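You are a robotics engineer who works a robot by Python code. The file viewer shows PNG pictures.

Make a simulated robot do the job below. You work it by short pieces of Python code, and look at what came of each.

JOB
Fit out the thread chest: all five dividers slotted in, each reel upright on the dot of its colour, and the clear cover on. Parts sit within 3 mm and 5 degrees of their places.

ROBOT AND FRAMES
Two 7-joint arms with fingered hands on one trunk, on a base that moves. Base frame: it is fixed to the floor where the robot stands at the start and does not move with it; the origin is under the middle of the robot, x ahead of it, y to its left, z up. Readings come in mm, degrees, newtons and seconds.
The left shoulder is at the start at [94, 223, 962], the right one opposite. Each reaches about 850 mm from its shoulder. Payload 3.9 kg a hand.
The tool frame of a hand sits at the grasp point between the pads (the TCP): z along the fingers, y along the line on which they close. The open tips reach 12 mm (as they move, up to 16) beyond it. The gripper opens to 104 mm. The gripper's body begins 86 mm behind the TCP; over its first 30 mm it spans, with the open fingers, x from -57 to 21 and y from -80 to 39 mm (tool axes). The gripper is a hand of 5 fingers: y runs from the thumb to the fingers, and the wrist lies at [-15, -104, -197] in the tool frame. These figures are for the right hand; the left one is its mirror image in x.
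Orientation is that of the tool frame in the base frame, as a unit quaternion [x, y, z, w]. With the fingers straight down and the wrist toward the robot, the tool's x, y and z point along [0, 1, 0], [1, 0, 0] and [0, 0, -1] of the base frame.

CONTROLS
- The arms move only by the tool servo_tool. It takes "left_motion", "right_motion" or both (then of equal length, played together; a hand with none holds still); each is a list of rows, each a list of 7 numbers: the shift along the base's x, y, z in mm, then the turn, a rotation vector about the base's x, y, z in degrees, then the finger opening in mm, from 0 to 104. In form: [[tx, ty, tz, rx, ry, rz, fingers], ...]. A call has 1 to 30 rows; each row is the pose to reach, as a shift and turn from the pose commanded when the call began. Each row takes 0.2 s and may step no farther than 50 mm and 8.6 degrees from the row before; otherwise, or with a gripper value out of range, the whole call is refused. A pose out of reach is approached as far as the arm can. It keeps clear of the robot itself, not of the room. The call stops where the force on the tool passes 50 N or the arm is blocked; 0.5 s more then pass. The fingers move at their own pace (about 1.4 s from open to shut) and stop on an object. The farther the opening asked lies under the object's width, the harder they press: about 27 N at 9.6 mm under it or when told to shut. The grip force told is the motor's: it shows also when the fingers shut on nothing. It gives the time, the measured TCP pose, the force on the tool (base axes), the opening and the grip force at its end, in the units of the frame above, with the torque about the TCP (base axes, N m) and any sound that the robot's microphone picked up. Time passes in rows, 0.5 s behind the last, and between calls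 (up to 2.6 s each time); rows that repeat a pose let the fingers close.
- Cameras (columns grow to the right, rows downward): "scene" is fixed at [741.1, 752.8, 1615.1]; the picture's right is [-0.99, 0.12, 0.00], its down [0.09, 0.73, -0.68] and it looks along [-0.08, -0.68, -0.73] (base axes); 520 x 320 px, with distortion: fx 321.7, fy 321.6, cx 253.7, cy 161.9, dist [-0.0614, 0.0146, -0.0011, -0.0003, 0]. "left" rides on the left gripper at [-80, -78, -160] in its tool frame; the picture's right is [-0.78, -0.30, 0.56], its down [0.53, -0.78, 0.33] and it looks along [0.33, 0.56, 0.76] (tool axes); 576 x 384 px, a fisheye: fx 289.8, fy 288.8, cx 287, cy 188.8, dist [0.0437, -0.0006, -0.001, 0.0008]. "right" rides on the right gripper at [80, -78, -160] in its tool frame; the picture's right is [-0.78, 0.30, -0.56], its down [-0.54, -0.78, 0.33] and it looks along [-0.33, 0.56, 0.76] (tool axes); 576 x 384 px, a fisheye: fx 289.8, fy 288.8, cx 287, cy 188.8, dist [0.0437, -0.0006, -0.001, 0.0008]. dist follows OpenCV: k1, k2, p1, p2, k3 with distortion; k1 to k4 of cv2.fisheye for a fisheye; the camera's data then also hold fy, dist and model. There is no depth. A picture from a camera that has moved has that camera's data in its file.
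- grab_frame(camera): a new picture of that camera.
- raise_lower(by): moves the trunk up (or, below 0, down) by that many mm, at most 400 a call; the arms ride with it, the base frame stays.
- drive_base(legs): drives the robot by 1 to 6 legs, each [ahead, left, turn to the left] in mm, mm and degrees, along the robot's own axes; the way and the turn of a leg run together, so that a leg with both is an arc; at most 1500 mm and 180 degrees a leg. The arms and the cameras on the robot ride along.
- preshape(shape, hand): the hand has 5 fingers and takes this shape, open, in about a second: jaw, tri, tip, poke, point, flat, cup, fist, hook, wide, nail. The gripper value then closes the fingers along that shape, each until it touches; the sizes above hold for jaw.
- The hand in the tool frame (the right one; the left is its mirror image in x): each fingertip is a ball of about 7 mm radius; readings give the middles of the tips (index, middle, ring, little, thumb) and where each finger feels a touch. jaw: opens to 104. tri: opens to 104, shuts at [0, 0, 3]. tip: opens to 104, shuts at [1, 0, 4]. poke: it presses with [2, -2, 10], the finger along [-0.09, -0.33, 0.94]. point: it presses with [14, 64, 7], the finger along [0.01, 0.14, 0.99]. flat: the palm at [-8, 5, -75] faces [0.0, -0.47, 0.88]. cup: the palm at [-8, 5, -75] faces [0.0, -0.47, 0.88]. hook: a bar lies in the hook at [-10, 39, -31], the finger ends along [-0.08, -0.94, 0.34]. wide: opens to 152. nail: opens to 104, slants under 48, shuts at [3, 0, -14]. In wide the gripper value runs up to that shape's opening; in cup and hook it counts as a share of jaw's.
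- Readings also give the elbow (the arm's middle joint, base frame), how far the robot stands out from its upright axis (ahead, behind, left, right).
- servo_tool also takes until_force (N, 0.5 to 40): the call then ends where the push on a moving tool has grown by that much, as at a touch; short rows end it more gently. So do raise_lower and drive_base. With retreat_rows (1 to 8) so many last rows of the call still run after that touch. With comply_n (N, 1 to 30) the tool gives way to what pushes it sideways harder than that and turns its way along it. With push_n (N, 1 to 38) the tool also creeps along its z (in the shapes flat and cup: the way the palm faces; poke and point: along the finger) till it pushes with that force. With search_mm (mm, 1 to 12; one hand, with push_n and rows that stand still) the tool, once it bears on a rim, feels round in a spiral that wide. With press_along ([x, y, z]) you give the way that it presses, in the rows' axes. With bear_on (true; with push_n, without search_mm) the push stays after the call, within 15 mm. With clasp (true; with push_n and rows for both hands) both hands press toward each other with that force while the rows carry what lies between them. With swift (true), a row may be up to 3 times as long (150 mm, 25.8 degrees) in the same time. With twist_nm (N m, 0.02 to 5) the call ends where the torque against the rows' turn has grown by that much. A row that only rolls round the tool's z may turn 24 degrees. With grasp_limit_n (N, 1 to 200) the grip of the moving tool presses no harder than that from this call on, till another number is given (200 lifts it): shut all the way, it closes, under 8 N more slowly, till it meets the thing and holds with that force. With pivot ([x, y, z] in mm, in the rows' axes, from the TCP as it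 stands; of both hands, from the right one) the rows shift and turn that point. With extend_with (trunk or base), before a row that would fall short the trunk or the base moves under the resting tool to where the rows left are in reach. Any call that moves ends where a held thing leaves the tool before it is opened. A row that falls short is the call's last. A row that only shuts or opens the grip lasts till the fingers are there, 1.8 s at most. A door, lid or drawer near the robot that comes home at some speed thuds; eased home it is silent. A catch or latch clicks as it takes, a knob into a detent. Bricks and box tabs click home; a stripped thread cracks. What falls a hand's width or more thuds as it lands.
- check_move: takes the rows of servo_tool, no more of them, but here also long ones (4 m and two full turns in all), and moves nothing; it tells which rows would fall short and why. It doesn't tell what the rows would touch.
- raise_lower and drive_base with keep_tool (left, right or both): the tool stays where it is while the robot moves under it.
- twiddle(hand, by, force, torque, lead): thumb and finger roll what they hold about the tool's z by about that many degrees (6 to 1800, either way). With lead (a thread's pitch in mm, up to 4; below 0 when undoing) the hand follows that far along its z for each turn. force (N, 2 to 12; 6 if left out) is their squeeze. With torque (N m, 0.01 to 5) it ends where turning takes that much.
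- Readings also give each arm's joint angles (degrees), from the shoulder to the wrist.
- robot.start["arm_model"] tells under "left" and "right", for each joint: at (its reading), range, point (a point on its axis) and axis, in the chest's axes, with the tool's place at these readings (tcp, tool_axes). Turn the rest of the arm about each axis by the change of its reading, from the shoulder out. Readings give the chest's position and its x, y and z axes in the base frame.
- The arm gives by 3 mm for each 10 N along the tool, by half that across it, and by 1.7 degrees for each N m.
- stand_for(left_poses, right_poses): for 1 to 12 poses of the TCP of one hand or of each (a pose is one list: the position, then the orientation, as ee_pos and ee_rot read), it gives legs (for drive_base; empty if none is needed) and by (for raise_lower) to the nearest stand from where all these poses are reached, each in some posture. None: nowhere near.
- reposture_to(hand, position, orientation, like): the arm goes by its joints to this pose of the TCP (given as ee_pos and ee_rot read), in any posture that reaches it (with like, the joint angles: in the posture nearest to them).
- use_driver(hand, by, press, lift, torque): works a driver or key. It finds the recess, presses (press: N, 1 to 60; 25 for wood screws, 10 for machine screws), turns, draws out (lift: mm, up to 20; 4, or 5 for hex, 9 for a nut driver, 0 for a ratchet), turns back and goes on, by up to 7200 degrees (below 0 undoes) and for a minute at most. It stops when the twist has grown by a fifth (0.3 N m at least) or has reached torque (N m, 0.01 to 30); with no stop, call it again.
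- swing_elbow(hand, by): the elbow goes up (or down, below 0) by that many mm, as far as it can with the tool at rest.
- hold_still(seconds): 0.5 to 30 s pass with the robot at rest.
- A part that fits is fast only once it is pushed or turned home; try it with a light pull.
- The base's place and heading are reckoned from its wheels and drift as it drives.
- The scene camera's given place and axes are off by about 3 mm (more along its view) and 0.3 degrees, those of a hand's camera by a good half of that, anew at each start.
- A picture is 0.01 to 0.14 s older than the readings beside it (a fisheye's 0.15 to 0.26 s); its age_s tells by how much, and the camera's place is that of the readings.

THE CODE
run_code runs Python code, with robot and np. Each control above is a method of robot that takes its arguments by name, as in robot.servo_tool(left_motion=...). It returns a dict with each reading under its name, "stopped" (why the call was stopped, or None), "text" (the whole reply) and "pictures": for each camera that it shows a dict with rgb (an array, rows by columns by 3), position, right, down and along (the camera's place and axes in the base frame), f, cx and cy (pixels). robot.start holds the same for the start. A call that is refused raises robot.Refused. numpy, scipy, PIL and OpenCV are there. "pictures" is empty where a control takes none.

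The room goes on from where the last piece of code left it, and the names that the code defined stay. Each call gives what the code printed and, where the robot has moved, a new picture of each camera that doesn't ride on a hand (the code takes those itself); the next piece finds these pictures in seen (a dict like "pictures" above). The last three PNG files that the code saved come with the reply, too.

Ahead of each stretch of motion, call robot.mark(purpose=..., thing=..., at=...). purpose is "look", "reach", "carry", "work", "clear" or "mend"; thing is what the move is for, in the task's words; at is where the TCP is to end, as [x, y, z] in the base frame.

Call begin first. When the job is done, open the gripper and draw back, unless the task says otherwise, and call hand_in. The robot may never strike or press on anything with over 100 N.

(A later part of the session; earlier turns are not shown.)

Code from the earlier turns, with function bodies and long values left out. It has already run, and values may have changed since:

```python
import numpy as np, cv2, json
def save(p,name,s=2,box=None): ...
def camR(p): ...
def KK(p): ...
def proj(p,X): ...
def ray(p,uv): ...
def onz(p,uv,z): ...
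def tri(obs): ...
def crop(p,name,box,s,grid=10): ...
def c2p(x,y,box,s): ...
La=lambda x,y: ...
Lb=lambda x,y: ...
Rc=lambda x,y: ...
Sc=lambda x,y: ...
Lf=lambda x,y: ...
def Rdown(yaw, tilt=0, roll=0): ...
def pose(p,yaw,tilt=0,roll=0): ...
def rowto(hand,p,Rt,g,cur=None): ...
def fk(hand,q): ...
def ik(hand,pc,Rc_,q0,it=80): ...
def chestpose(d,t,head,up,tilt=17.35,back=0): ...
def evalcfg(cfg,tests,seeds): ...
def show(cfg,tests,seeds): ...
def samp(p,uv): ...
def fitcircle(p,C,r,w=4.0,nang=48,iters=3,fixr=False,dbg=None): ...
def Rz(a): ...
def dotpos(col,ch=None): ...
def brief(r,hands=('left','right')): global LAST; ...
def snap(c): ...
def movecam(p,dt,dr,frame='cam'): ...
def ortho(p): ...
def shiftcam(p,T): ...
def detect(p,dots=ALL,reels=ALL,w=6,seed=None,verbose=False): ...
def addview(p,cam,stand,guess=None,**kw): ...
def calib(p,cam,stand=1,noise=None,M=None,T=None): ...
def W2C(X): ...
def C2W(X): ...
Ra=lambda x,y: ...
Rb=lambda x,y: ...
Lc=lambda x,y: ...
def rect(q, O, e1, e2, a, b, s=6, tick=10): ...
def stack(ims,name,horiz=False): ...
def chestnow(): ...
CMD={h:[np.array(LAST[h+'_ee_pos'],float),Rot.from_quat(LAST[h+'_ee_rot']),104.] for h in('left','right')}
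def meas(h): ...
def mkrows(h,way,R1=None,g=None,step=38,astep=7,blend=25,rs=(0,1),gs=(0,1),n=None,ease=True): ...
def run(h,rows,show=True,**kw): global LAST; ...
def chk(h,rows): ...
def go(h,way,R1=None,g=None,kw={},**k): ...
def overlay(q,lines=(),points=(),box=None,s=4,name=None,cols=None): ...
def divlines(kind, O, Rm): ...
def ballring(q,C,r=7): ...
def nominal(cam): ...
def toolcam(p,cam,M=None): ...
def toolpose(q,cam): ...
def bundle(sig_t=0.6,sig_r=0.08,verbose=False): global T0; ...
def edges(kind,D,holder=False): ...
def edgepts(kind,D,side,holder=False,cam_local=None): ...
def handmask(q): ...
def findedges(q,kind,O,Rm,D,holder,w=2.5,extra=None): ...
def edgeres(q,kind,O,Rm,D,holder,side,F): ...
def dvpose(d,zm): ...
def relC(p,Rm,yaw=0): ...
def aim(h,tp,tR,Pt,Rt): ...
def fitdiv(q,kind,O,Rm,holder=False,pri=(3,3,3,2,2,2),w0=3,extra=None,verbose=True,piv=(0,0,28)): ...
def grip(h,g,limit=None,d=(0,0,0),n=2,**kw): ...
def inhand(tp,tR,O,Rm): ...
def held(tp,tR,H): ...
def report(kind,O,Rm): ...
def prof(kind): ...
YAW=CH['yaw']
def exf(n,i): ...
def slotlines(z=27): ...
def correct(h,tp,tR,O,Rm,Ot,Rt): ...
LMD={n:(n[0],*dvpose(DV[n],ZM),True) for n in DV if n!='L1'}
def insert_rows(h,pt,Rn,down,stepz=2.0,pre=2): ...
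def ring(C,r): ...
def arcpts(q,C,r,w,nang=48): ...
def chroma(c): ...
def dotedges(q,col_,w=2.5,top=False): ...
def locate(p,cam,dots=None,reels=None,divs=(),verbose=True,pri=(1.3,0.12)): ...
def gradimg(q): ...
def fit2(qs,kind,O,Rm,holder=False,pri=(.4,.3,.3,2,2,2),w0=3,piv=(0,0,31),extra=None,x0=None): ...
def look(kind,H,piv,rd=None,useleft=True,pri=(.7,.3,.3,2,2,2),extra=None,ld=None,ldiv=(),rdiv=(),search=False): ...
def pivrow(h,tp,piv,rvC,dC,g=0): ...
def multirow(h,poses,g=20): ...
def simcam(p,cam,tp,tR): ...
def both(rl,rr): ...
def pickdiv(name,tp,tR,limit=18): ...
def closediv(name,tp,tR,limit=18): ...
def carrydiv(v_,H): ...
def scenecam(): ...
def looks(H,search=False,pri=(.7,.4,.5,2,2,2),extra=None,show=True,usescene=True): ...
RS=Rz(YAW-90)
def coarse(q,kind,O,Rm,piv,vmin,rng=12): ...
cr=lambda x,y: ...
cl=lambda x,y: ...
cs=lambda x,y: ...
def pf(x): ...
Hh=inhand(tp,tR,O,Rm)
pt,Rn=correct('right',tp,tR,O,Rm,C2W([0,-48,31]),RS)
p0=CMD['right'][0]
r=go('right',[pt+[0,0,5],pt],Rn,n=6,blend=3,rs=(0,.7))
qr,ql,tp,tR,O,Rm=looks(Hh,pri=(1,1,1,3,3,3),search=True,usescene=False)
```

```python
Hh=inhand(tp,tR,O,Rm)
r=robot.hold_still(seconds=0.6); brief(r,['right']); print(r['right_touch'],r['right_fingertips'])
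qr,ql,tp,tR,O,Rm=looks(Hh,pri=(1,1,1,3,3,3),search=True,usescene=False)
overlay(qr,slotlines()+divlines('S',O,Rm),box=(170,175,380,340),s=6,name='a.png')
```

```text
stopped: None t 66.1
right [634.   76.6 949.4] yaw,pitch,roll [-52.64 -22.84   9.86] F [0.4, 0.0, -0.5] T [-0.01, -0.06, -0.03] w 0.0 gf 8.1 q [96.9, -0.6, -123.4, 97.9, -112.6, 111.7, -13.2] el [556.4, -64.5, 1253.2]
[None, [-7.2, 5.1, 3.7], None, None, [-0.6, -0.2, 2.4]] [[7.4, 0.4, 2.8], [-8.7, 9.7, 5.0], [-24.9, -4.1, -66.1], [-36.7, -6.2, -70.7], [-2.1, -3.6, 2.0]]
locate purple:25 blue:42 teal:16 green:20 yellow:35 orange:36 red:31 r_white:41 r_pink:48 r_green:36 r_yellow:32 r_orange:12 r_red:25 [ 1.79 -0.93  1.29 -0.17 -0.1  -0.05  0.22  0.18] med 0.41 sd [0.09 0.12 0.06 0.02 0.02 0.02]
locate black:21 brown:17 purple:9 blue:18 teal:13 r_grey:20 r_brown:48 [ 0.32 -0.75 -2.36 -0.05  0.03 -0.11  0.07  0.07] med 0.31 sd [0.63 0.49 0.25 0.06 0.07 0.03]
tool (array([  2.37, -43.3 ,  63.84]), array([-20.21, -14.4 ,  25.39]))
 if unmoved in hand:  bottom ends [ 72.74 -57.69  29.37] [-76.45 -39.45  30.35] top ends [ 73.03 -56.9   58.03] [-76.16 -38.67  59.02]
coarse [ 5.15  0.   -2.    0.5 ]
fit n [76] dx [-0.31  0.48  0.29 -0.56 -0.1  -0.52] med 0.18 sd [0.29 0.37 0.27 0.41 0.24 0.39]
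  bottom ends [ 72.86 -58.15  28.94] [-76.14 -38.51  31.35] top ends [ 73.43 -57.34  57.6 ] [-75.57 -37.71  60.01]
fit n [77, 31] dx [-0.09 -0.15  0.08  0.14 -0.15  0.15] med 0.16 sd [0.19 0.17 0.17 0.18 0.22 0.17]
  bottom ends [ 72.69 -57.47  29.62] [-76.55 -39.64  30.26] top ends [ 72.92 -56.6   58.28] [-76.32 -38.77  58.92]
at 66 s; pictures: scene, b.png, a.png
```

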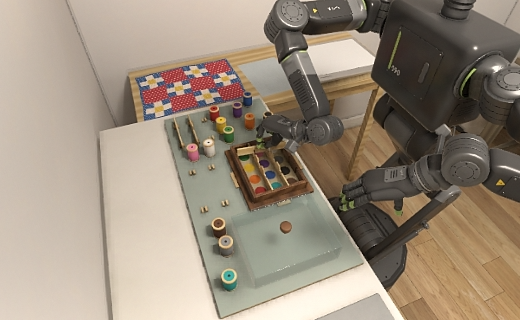

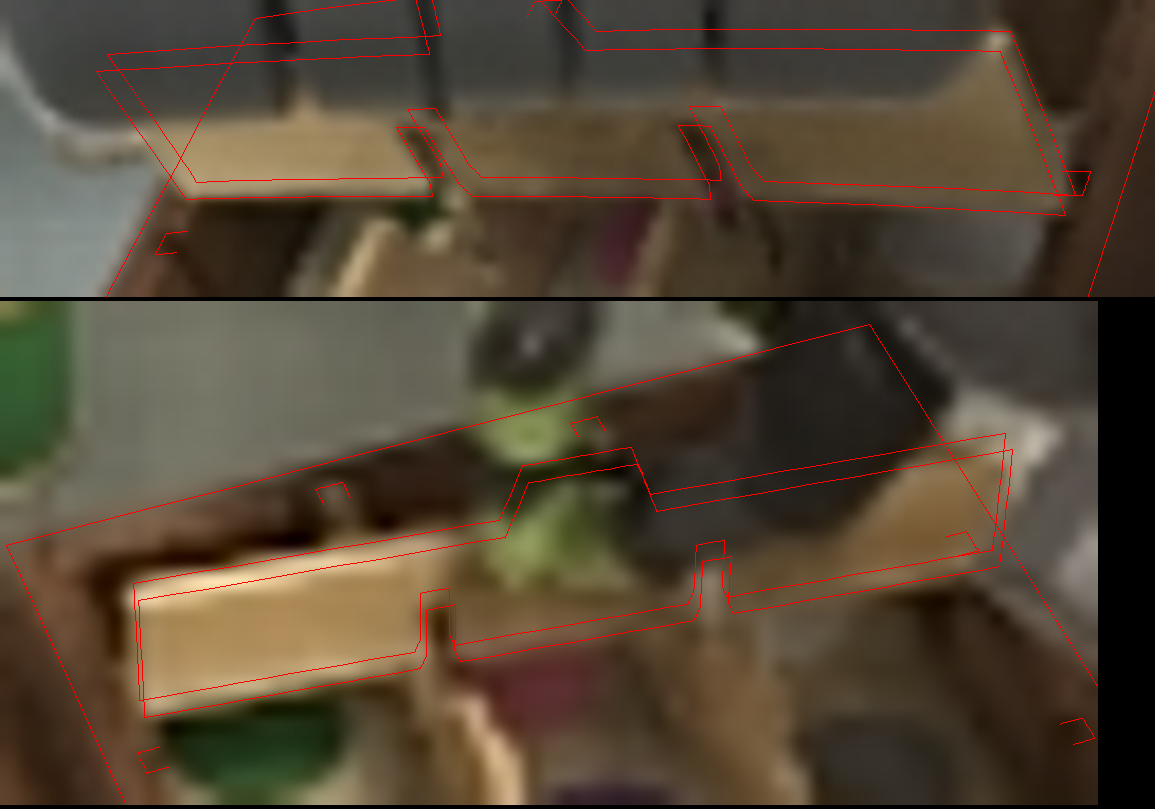

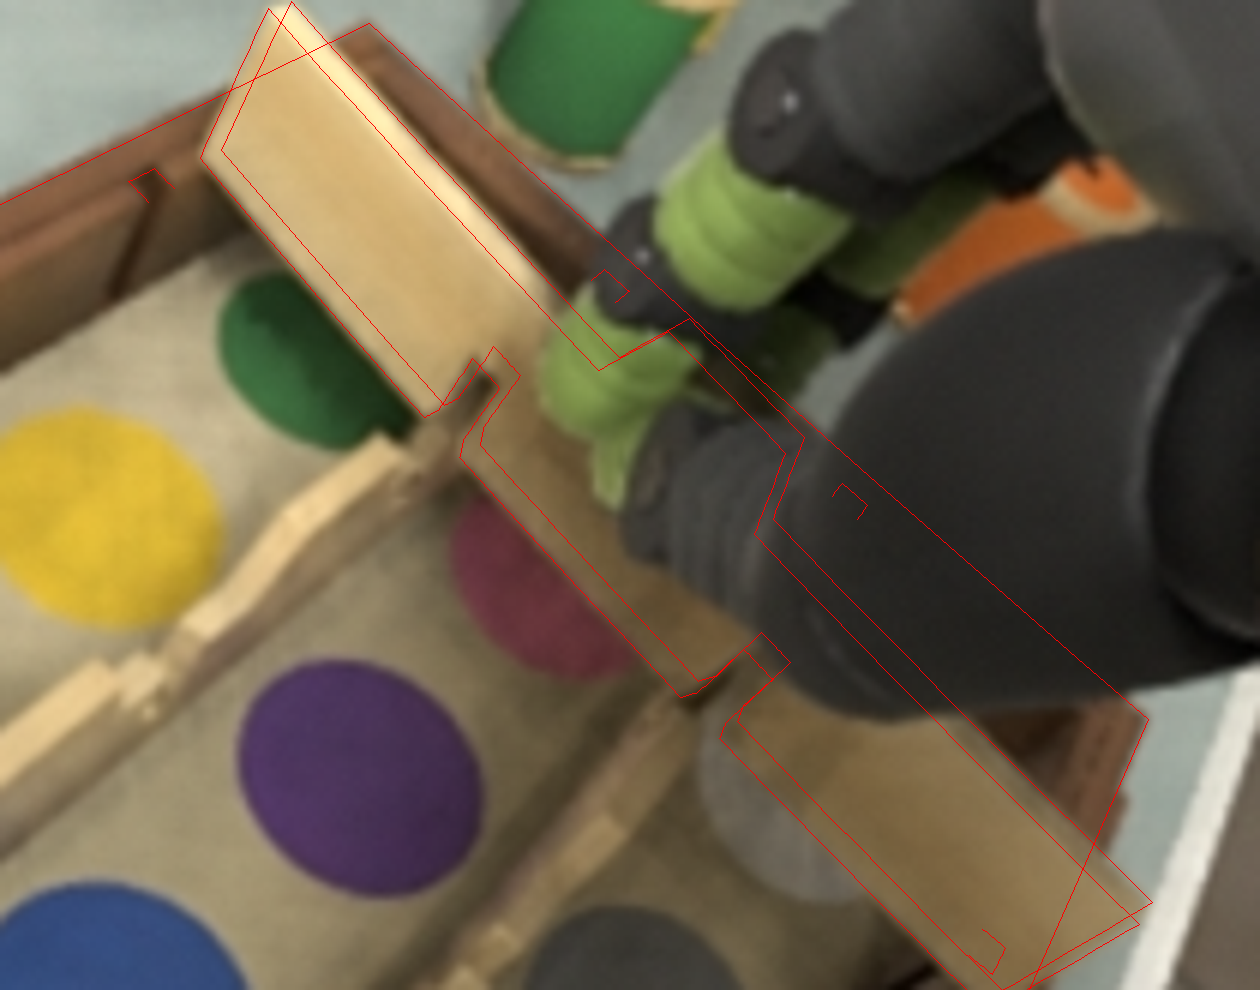

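```python
def moveto(h,pt,Rn,n=4,hold=1,lift=0,**kw):
    way=[pt] if not lift else [(CMD[h][0]+pt)/2+[0,0,lift],pt]
    rows=mkrows(h,way,Rn,n=n,blend=3); rows+=[rows[-1]]*hold
    t=chk(h,rows)
    if 'every row' not in t: print('NOT RUN',t); return None
    r=run(h,rows,**kw); print(r.get(h+'_touch'),r[h+'_fingertips']); return r
Hh=inhand(tp,tR,O,Rm)
pt,Rn=correct('right',tp,tR,O,Rm,C2W([0,-48,29.5]),RS)
r=moveto('right',pt,Rn,n=5,lift=1.5)
qr,ql,tp,tR,O,Rm=looks(Hh,pri=(.7,.5,.5,3,3,3),search=True,usescene=False)
overlay(qr,slotlines()+divlines('S',O,Rm),box=(170,165,380,345),s=6,name='a.png')
```

```text
stopped: None t 67.3
right [636.6  76.6 947.6] yaw,pitch,roll [-46.25 -21.07  11.23] F [-0.5, -0.9, 0.5] T [-0.01, 0.02, 0.01] w 0.0 gf 8.2 q [98.6, 1.8, -124.6, 103.6, -117.4, 107.5, -14.0] el [561.4, -79.7, 1264.4]
[None, [-6.5, 5.1, 3.3], None, None, [-1.2, -0.2, 3.4]] [[7.4, 0.4, 2.8], [-8.7, 9.7, 5.0], [-24.9, -4.1, -66.1], [-36.7, -6.2, -70.7], [-2.1, -3.6, 2.0]]
locate black:16 purple:28 blue:38 teal:24 green:12 yellow:30 orange:35 red:33 r_white:38 r_pink:48 r_green:21 r_yellow:16 r_red:9 [ 1.97 -2.21  1.13 -0.36  0.07 -0.06  0.22  0.23] med 0.48 sd [0.14 0.14 0.07 0.02 0.03 0.02]
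locate grey:14 black:31 brown:17 purple:10 blue:20 teal:10 r_grey:20 r_brown:48 [-0.01 -0.59 -2.31 -0.01  0.08 -0.08  0.06  0.09] med 0.36 sd [0.62 0.44 0.22 0.05 0.06 0.03]
tool (array([  4.85, -43.06,  63.25]), array([-17.4 , -16.35,  31.59]))
 if unmoved in hand:  bottom ends [ 76.43 -47.69  29.03] [-73.87 -47.31  29.28] top ends [ 76.48 -47.87  57.7 ] [-73.83 -47.49  57.96]
coarse [ 4.92  0.   -2.    0.5 ]
fit n [79] dx [-0.15  0.51  0.09 -0.88 -0.67 -0.87] med 0.13 sd [0.23 0.29 0.21 0.33 0.21 0.32]
  bottom ends [ 76.44 -49.03  27.96] [-73.82 -46.37  30.53] top ends [ 76.93 -48.88  56.64] [-73.33 -46.23  59.2 ]
fit n [79, 49] dx [-0.02  0.14 -0.06 -0.48 -0.81 -0.46] med 0.15 sd [0.15 0.13 0.14 0.16 0.2  0.15]
  bottom ends [ 76.3  -48.71  28.33] [-73.99 -47.12  29.85] top ends [ 76.6  -48.49  57.01] [-73.69 -46.9   58.53]
at 67 s; pictures: scene, b.png, a.png
```

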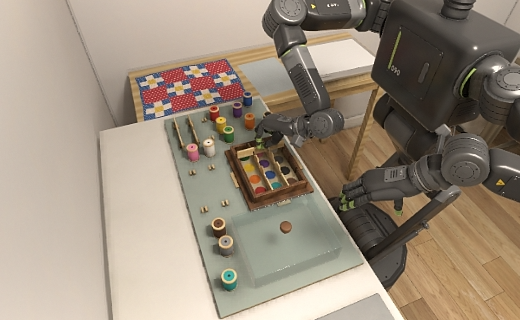

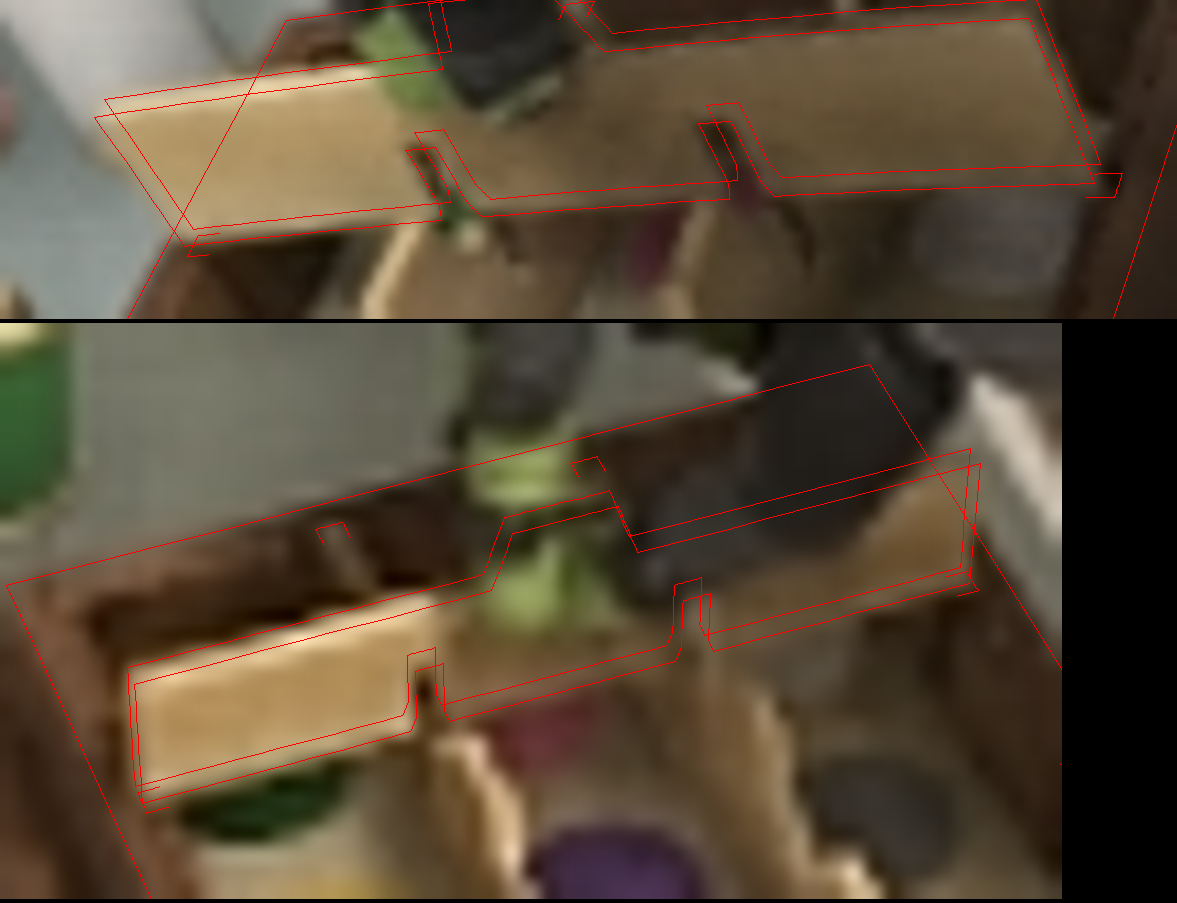

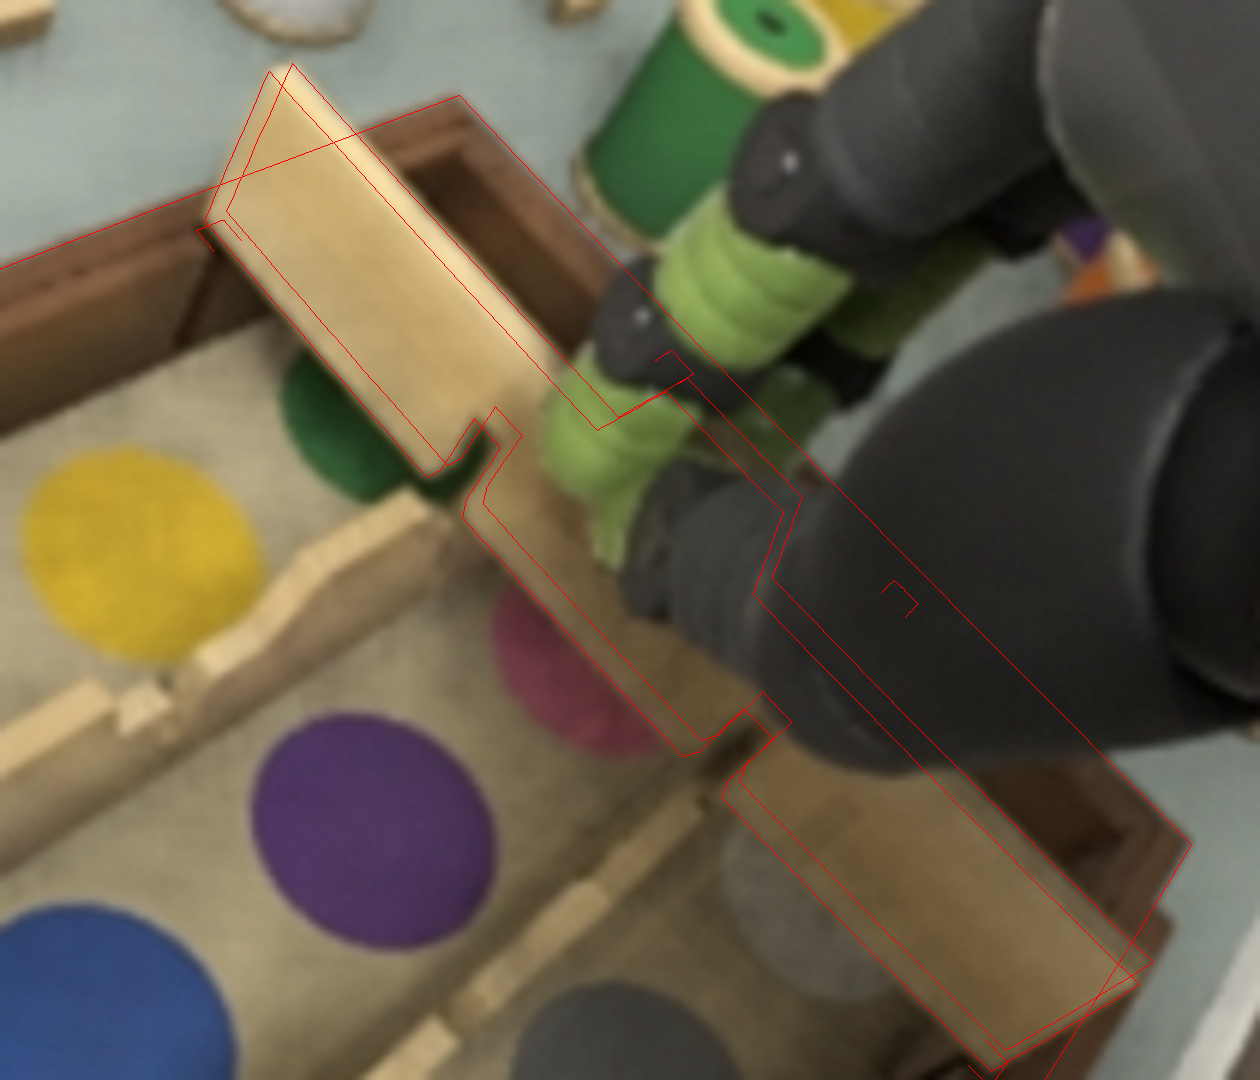

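```python
Hh=inhand(tp,tR,O,Rm)
pt,Rn=correct('right',tp,tR,O,Rm,C2W([0,-48,29.0]),RS)
robot.mark(purpose='carry',thing='short divider',at=(pt-[0,0,30]).tolist())
rows=insert_rows('right',pt,Rn,4.5,stepz=1.5); rows+=[rows[-1]]
r=run('right',rows); print(r['right_touch'],r['right_fingertips'])
endmask=lambda X:(abs(X[:,1])<70)|(X[:,2]>12)
qr,ql,tp,tR,O,Rm=looks(Hh,pri=(.7,.5,.5,3,3,3),search=True,usescene=False,extra=endmask)
overlay(qr,slotlines()+divlines('S',O,Rm),box=(170,165,380,355),s=6,name='a.png')
```

```text
stopped: None t 68.6
right [634.9  75.2 943.7] yaw,pitch,roll [-46.18 -21.11  12.21] F [1.3, 0.8, 0.9] T [-0.02, 0.02, -0.01] w 0.0 gf 8.2 q [98.2, 1.9, -125.3, 104.5, -118.6, 107.3, -12.7] el [561.6, -76.2, 1261.6]
[None, [-6.2, 4.9, 3.9], None, None, [-1.5, 0.3, 2.5]] [[7.4, 0.4, 2.8], [-8.7, 9.7, 5.0], [-24.9, -4.1, -66.1], [-36.7, -6.2, -70.7], [-2.1, -3.6, 2.0]]
locate grey:15 black:18 purple:33 blue:36 teal:25 green:8 yellow:28 orange:34 red:29 r_white:47 r_pink:47 r_green:48 r_yellow:38 r_red:29 [ 0.75  0.16  1.44 -0.05 -0.01 -0.03  0.22  0.1 ] med 0.44 sd [0.09 0.11 0.06 0.02 0.02 0.01]
locate grey:23 black:31 brown:17 purple:12 blue:20 teal:11 r_grey:21 r_brown:48 [ 0.39 -1.69 -2.69 -0.16  0.02 -0.06  0.08  0.06] med 0.36 sd [0.54 0.45 0.22 0.06 0.06 0.03]
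tool (array([  2.78, -43.68,  58.81]), array([-17.4 , -17.36,  32.21]))
 if unmoved in hand:  bottom ends [ 74.83 -48.26  24.96] [-75.48 -48.73  24.21] top ends [ 74.68 -48.12  53.64] [-75.62 -48.58  52.88]
coarse [ 4.77 -1.5  -4.    3.  ]
fit n [69] dx [-0.14  0.27 -0.12 -3.03 -0.9   1.14] med 0.14 sd [0.28 0.31 0.25 0.41 0.23 0.4 ]
  bottom ends [ 73.36 -47.19  20.89] [-76.74 -50.54  28.13] top ends [ 74.72 -46.58  49.53] [-75.37 -49.92  56.77]
fit n [69, 37] dx [ 0.11  0.06 -0.36 -2.83 -0.89  1.36] med 0.14 sd [0.19 0.18 0.17 0.24 0.21 0.23]
  bottom ends [ 73.26 -47.14  20.9 ] [-76.84 -51.07  27.62] top ends [ 74.53 -46.53  49.55] [-75.58 -50.46  56.26]
at 69 s; pictures: scene, b.png, a.png
```

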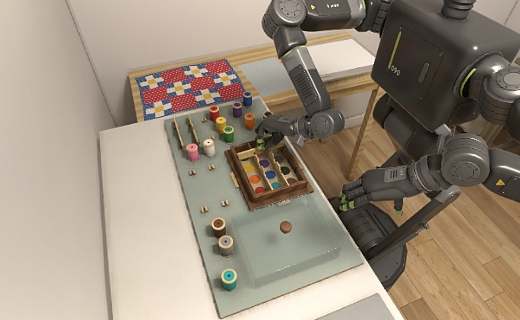

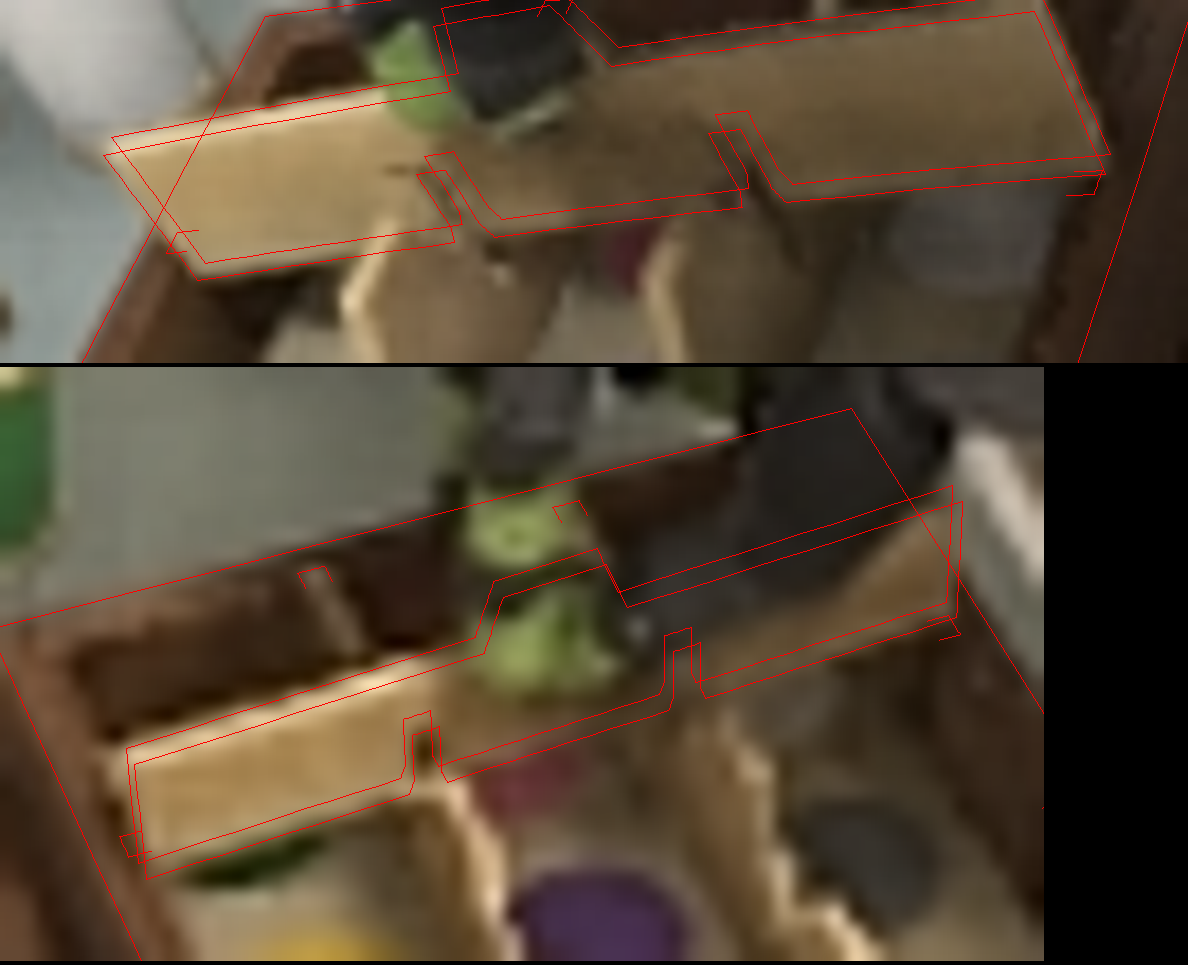

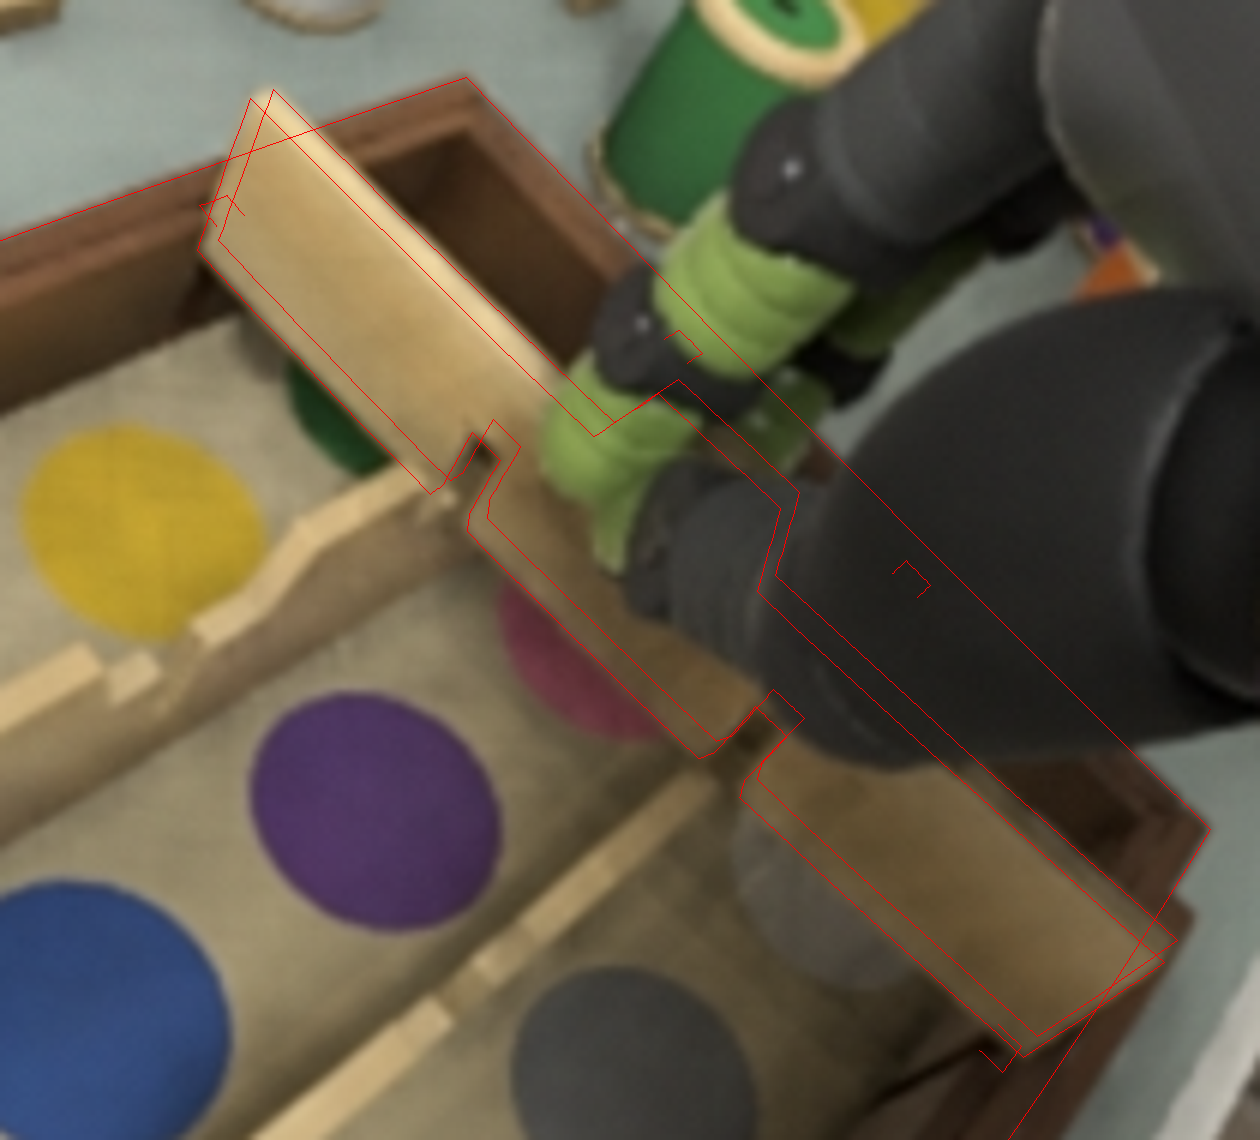

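```python
Hh=inhand(tp,tR,O,Rm)
piv=C2W([75,-48,24])
rows=[pivrow('right',tp,piv,[0,-1.2*s,-1.35*s],[2.1*min(1,s*3.3),0,0]) for s in np.arange(1,11)/10]; rows+=[rows[-1]]
r=run('right',rows); print(r['right_touch'],r['right_fingertips'])
qr,ql,tp,tR,O,Rm=looks(Hh,pri=(.7,.5,.5,3,3,3),search=True,usescene=False,extra=endmask)
overlay(qr,slotlines()+divlines('S',O,Rm),box=(170,165,380,355),s=6,name='a.png')
```

```text
stopped: None t 70.9
right [635.4  76.8 942.5] yaw,pitch,roll [-47.41 -21.7   12.95] F [-0.4, 0.2, 0.9] T [0.01, -0.01, 0.01] w 0.0 gf 7.8 q [97.6, 1.2, -125.5, 103.3, -118.6, 107.9, -11.9] el [562.2, -72.9, 1254.8]
[None, [-5.9, 5.4, 4.4], None, None, [-2.2, -0.1, 3.1]] [[7.9, 0.6, 2.8], [-8.8, 7.7, 5.8], [-24.9, -4.1, -66.1], [-36.7, -6.2, -70.7], [-2.1, -3.6, 2.0]]
locate grey:9 black:17 purple:31 blue:38 teal:24 green:8 yellow:29 orange:33 red:29 r_white:46 r_pink:48 r_green:35 r_yellow:25 r_red:26 [ 0.44 -2.45  2.13 -0.25 -0.05 -0.06  0.22  0.23] med 0.37 sd [0.08 0.11 0.06 0.02 0.02 0.01]
locate grey:18 black:31 brown:17 purple:12 blue:21 teal:10 r_grey:19 r_brown:48 [ 0.36 -0.97 -2.36 -0.06  0.03 -0.08  0.04  0.13] med 0.33 sd [0.56 0.46 0.22 0.06 0.06 0.03]
tool (array([  4.58, -42.19,  57.45]), array([-17.72, -17.94,  31.14]))
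 if unmoved in hand:  bottom ends [ 75.49 -46.84  20.47] [-74.74 -48.21  25.21] top ends [ 76.39 -46.26  49.13] [-73.84 -47.63  53.86]
coarse [ 4.89  0.   -2.    0.  ]
fit n [71] dx [-0.29  0.36  0.18 -0.47 -0.11 -0.79] med 0.15 sd [0.29 0.31 0.28 0.42 0.24 0.4 ]
  bottom ends [ 75.58 -47.65  20.05] [-74.61 -46.92  25.98] top ends [ 76.71 -47.01  48.7 ] [-73.47 -46.29  54.63]
fit n [71, 41] dx [ 0.03 -0.14 -0.15  0.16 -0.17 -0.17] med 0.15 sd [0.17 0.14 0.16 0.19 0.23 0.18]
  bottom ends [ 75.44 -47.19  20.55] [-74.8  -48.11  24.85] top ends [ 76.26 -46.53  49.2 ] [-73.98 -47.45  53.51]
at 71 s; pictures: scene, b.png, a.png
```

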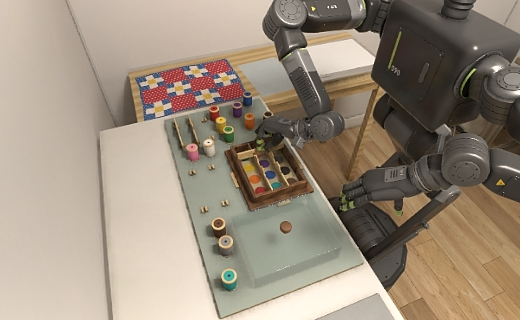

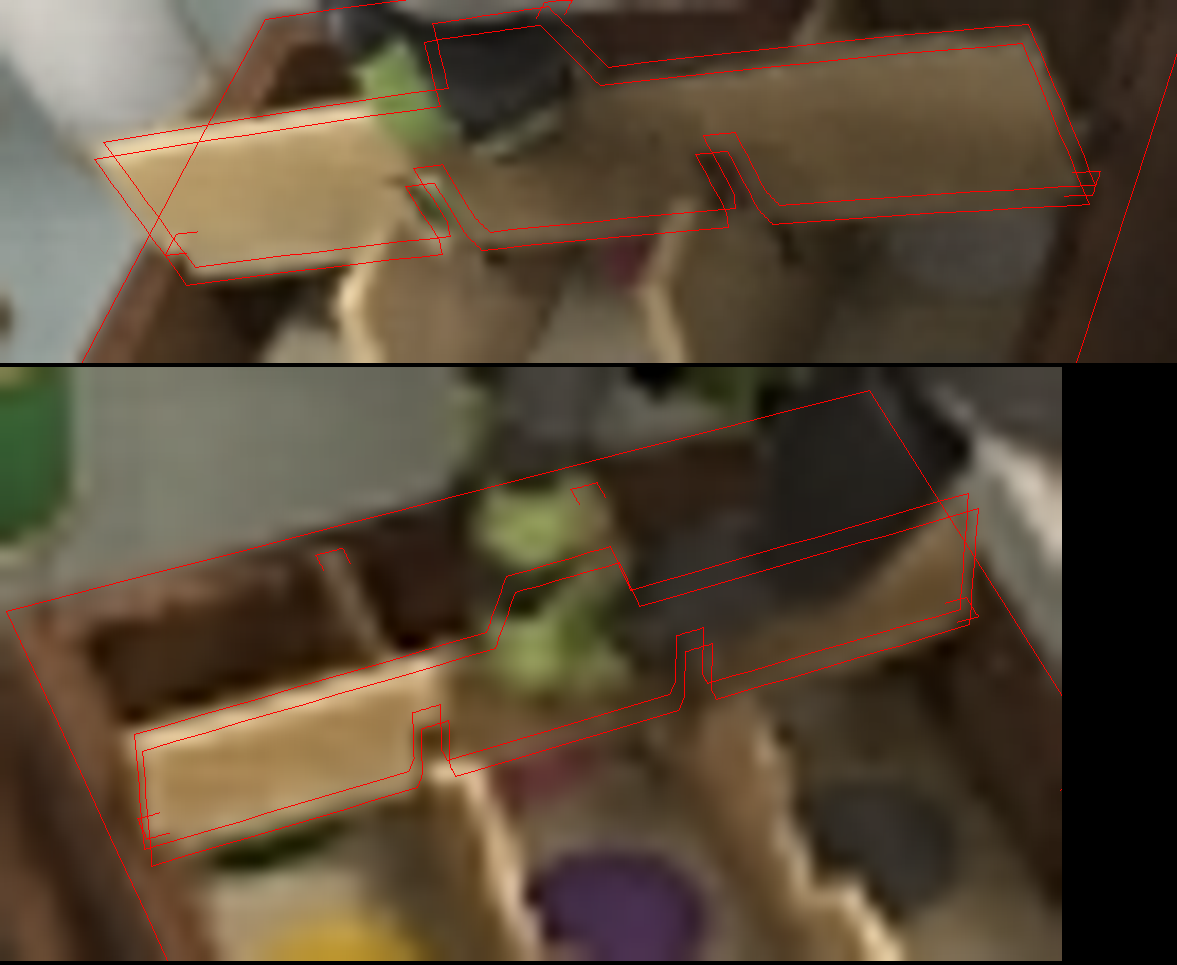

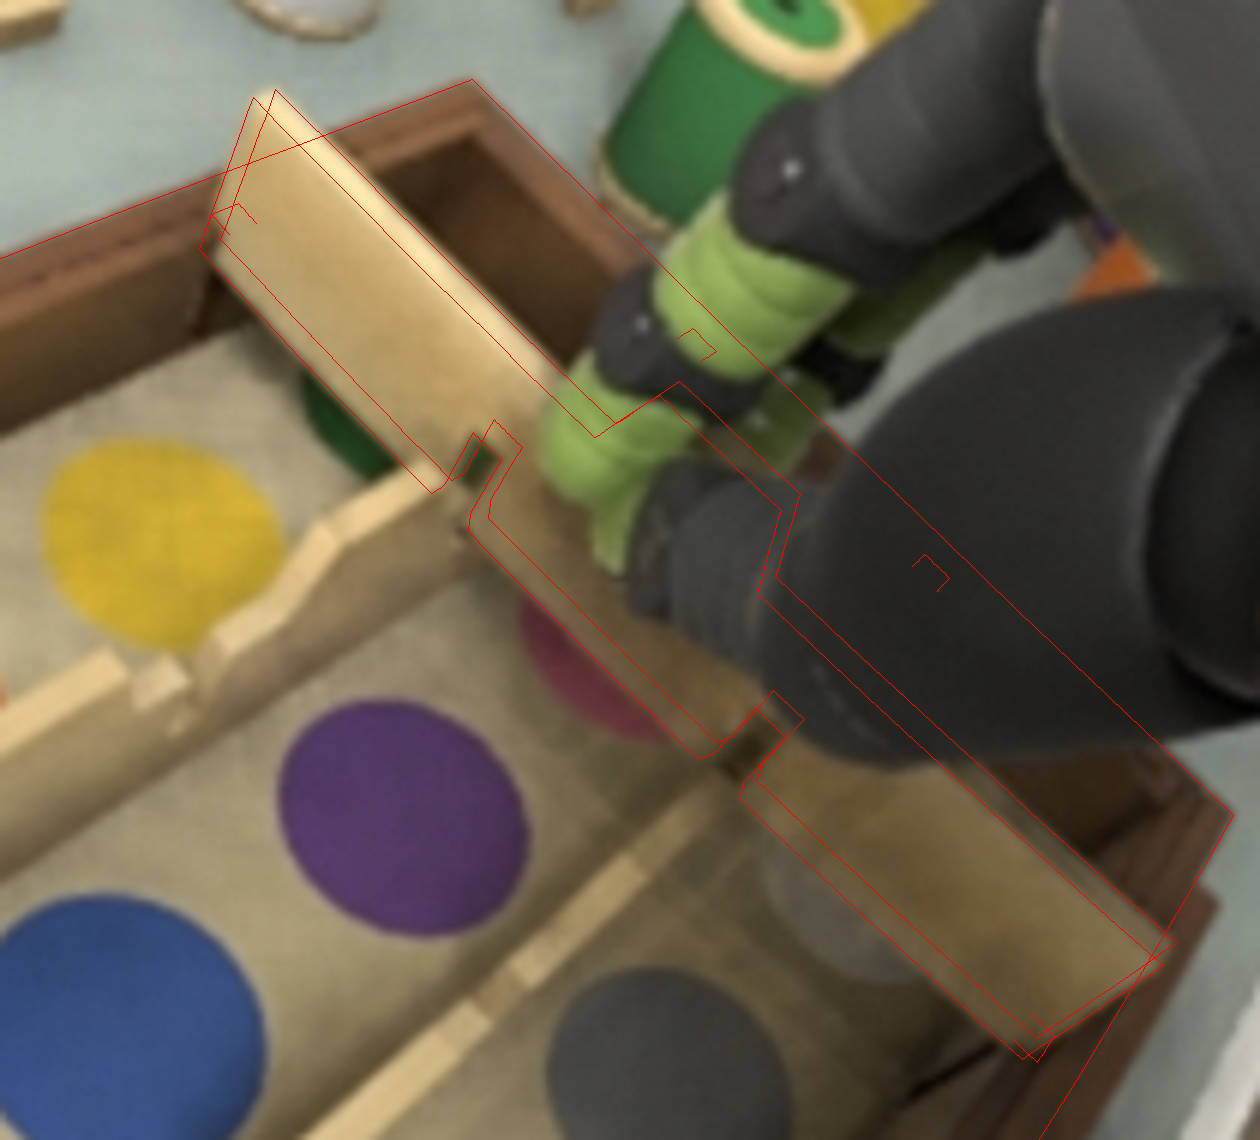

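```python
Hh=inhand(tp,tR,O,Rm)
rows=[pivrow('right',tp,C2W([0,-48,24]),[0.8*min(1,s),-1.6*min(1,s),0],[-0.5*min(1,s),-0.4*min(1,s),-z]) for s,z in zip([.5,1,1,1,1,1,1,1,1,1,1,1],[2,4.5,7,9.5,12,14.5,17,19.5,22,24,25.5,27])]
r=run('right',rows,until_force=4); print(r['right_touch'],r['right_fingertips'])
qr,ql,tp,tR,O,Rm=looks(Hh,pri=(.7,.5,.5,3,3,3),search=False,usescene=False,extra=lambda X:X[:,2]>20)
overlay(qr,slotlines(),box=(150,135,400,365),s=5,name='a.png')
```

```text
stopped: stopped in row 12 (right hand): the force on the tool changed by as much as was asked; the commanded pose now lies on the row's line, as far along as the tool got t 74.0
right [633.9  77.7 918.6] yaw,pitch,roll [-48.49 -21.47  15.08] F [0.9, -0.9, -0.5] T [-0.04, 0.0, -0.01] w 0.0 gf 7.6 q [94.7, 0.3, -127.5, 102.3, -121.1, 107.2, -8.2] el [556.4, -67.6, 1239.4]
[None, [-6.2, 5.6, 3.8], None, None, [-0.9, -0.4, 2.1]] [[7.9, 0.6, 2.8], [-8.9, 8.7, 5.2], [-24.9, -4.1, -66.1], [-36.7, -6.2, -70.7], [-2.1, -3.6, 2.0]]
locate grey:9 black:23 purple:34 blue:34 teal:26 green:12 yellow:28 orange:32 red:26 r_white:40 r_pink:44 r_green:29 r_yellow:21 r_red:20 [ 0.48 -1.64  0.14 -0.21 -0.01 -0.04  0.22  0.26] med 0.44 sd [0.08 0.09 0.06 0.02 0.02 0.01]
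locate grey:15 black:31 brown:17 purple:16 blue:16 teal:12 r_grey:20 r_brown:48 [ 0.09 -1.76 -2.41 -0.17  0.05 -0.05  0.04  0.05] med 0.32 sd [0.55 0.4  0.2  0.05 0.06 0.03]
tool (array([  2.36, -42.59,  34.11]), array([-17.23, -19.78,  30.46]))
 if unmoved in hand:  bottom ends [ 74.25 -47.28  -0.79] [-76.06 -47.53  -0.9 ] top ends [ 74.23 -47.14  27.88] [-76.08 -47.39  27.78]
fit n [29] dx [ 0.3  -0.11  0.1  -1.16 -3.67 -0.93] med 0.11 sd [0.43 0.5  0.43 0.59 1.75 0.55]
  bottom ends [ 73.48 -50.83  -2.09] [-76.78 -48.53   0.75] top ends [ 74.05 -48.87  26.52] [-76.21 -46.56  29.35]
fit n [29, 13] dx [ 0.31 -0.16  0.09 -1.04 -3.49 -0.82] med 0.1 sd [0.42 0.5  0.43 0.56 1.62 0.52]
  bottom ends [ 73.5  -50.59  -1.95] [-76.77 -48.59   0.59] top ends [ 74.01 -48.71  26.66] [-76.26 -46.71  29.2 ]
at 74 s; pictures: scene, b.png, a.png
```

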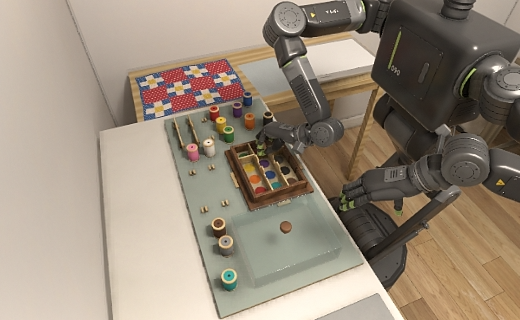

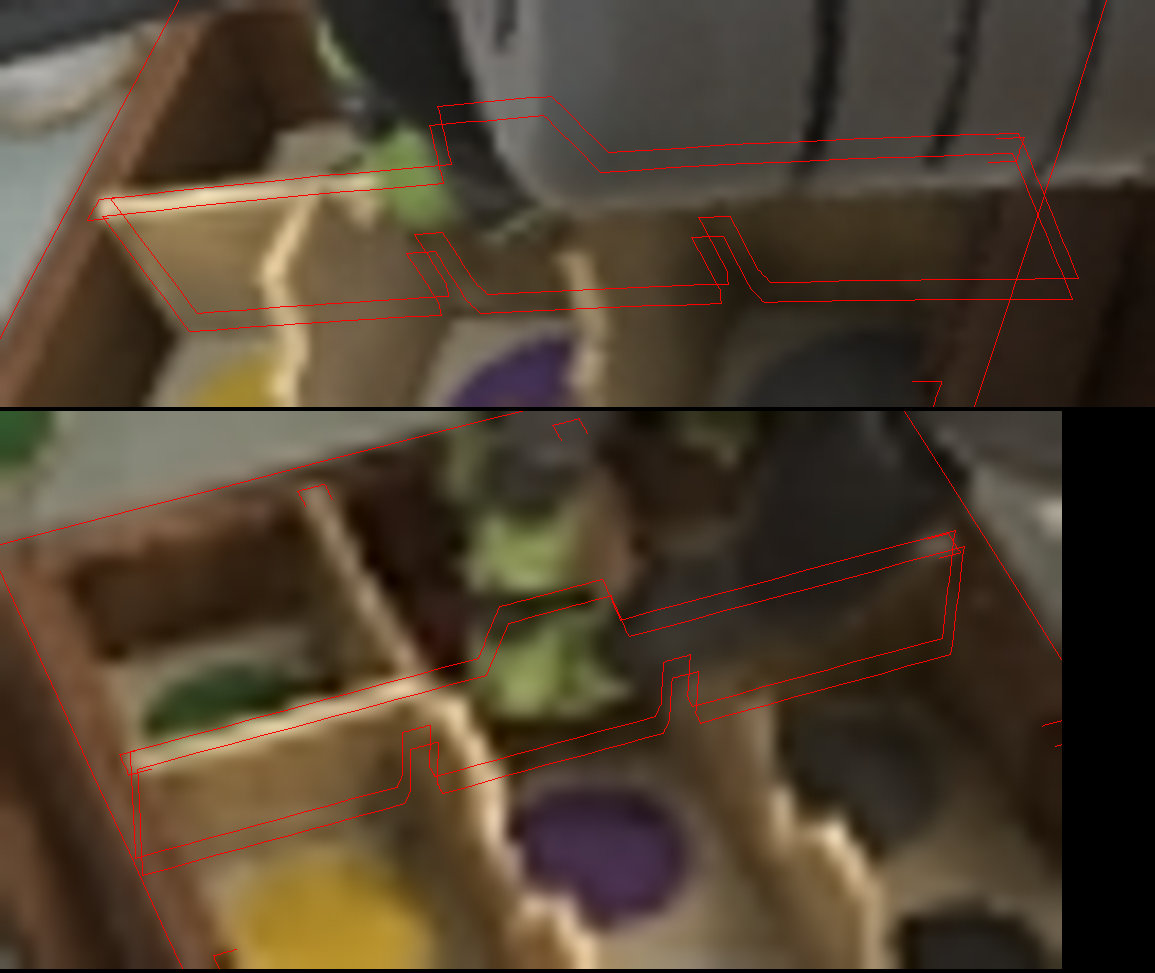

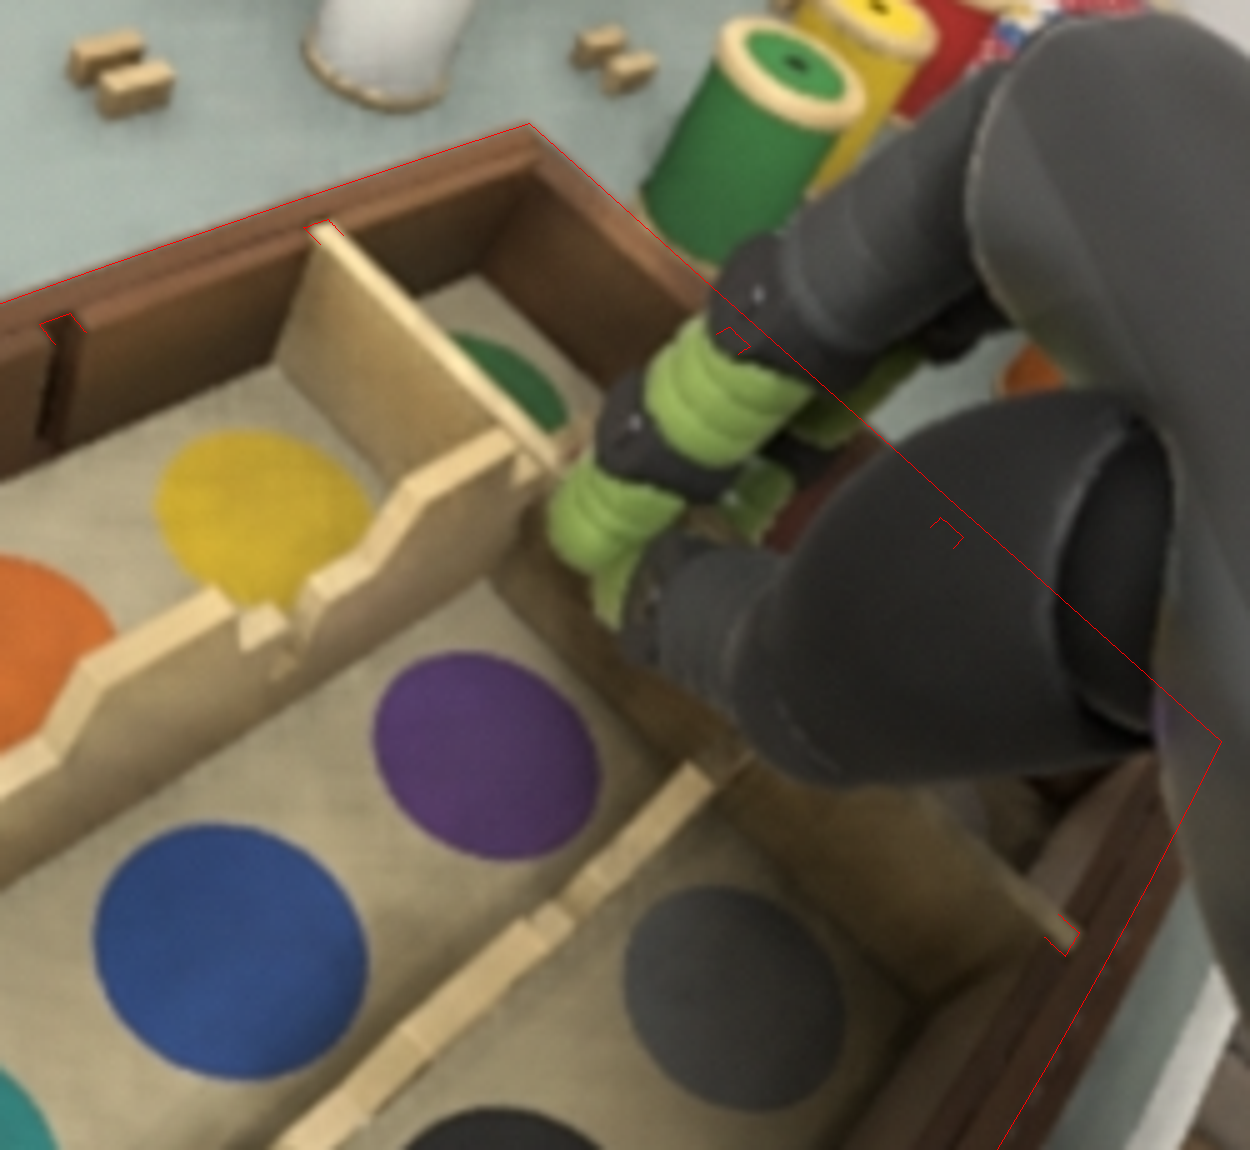

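```python
robot.mark(purpose='clear',thing='short divider',at=(CMD['right'][0]+[0,0,45]).tolist())
d=Rz(YAW)@np.array([1.0,0.5,0])
rows=[[0,0,0,0,0,0,5],[0,0,1,0,0,0,7]]+[[d[0],d[1],z,0,0,0,g] for z,g in((3,8),(6,10),(11,12),(20,16),(34,18),(48,18))]
r=run('right',[[float(x) for x in r_] for r_ in rows]); print(r.get('right_touch'),r['right_fingertips'])
pr=snap('right'); qr=locate(pr,'right'); tp,tR=toolpose(qr,'right')
LMD['Q1']=('S',C2W([0,-48,-1.4]),RS,False)
overlay(qr,slotlines(),box=(60,135,400,384),s=4,name='a.png')
```

```text
stopped: None t 76.7
right [635.3  77.4 967.2] yaw,pitch,roll [-48.37 -21.48  15.05] F [0.3, 0.0, -0.5] T [0.0, -0.02, 0.0] w 18.2 gf 0.1 q [100.3, 2.3, -123.7, 106.1, -117.5, 109.2, -10.5] el [560.3, -80.2, 1272.8]
None [[9.0, 15.5, 4.3], [-8.2, 16.0, 4.8], [-24.6, -6.9, -54.7], [-36.6, -7.5, -61.4], [0.3, -17.6, 3.1]]
locate grey:27 black:13 purple:36 blue:37 teal:23 green:17 yellow:28 orange:34 red:31 r_white:34 r_pink:48 r_green:17 r_yellow:14 r_red:14 [ 0.88  0.19  0.83  0.07 -0.08  0.07  0.21  0.24] med 0.4 sd [0.12 0.13 0.06 0.02 0.02 0.02]
at 77 s; pictures: scene, a.png
```

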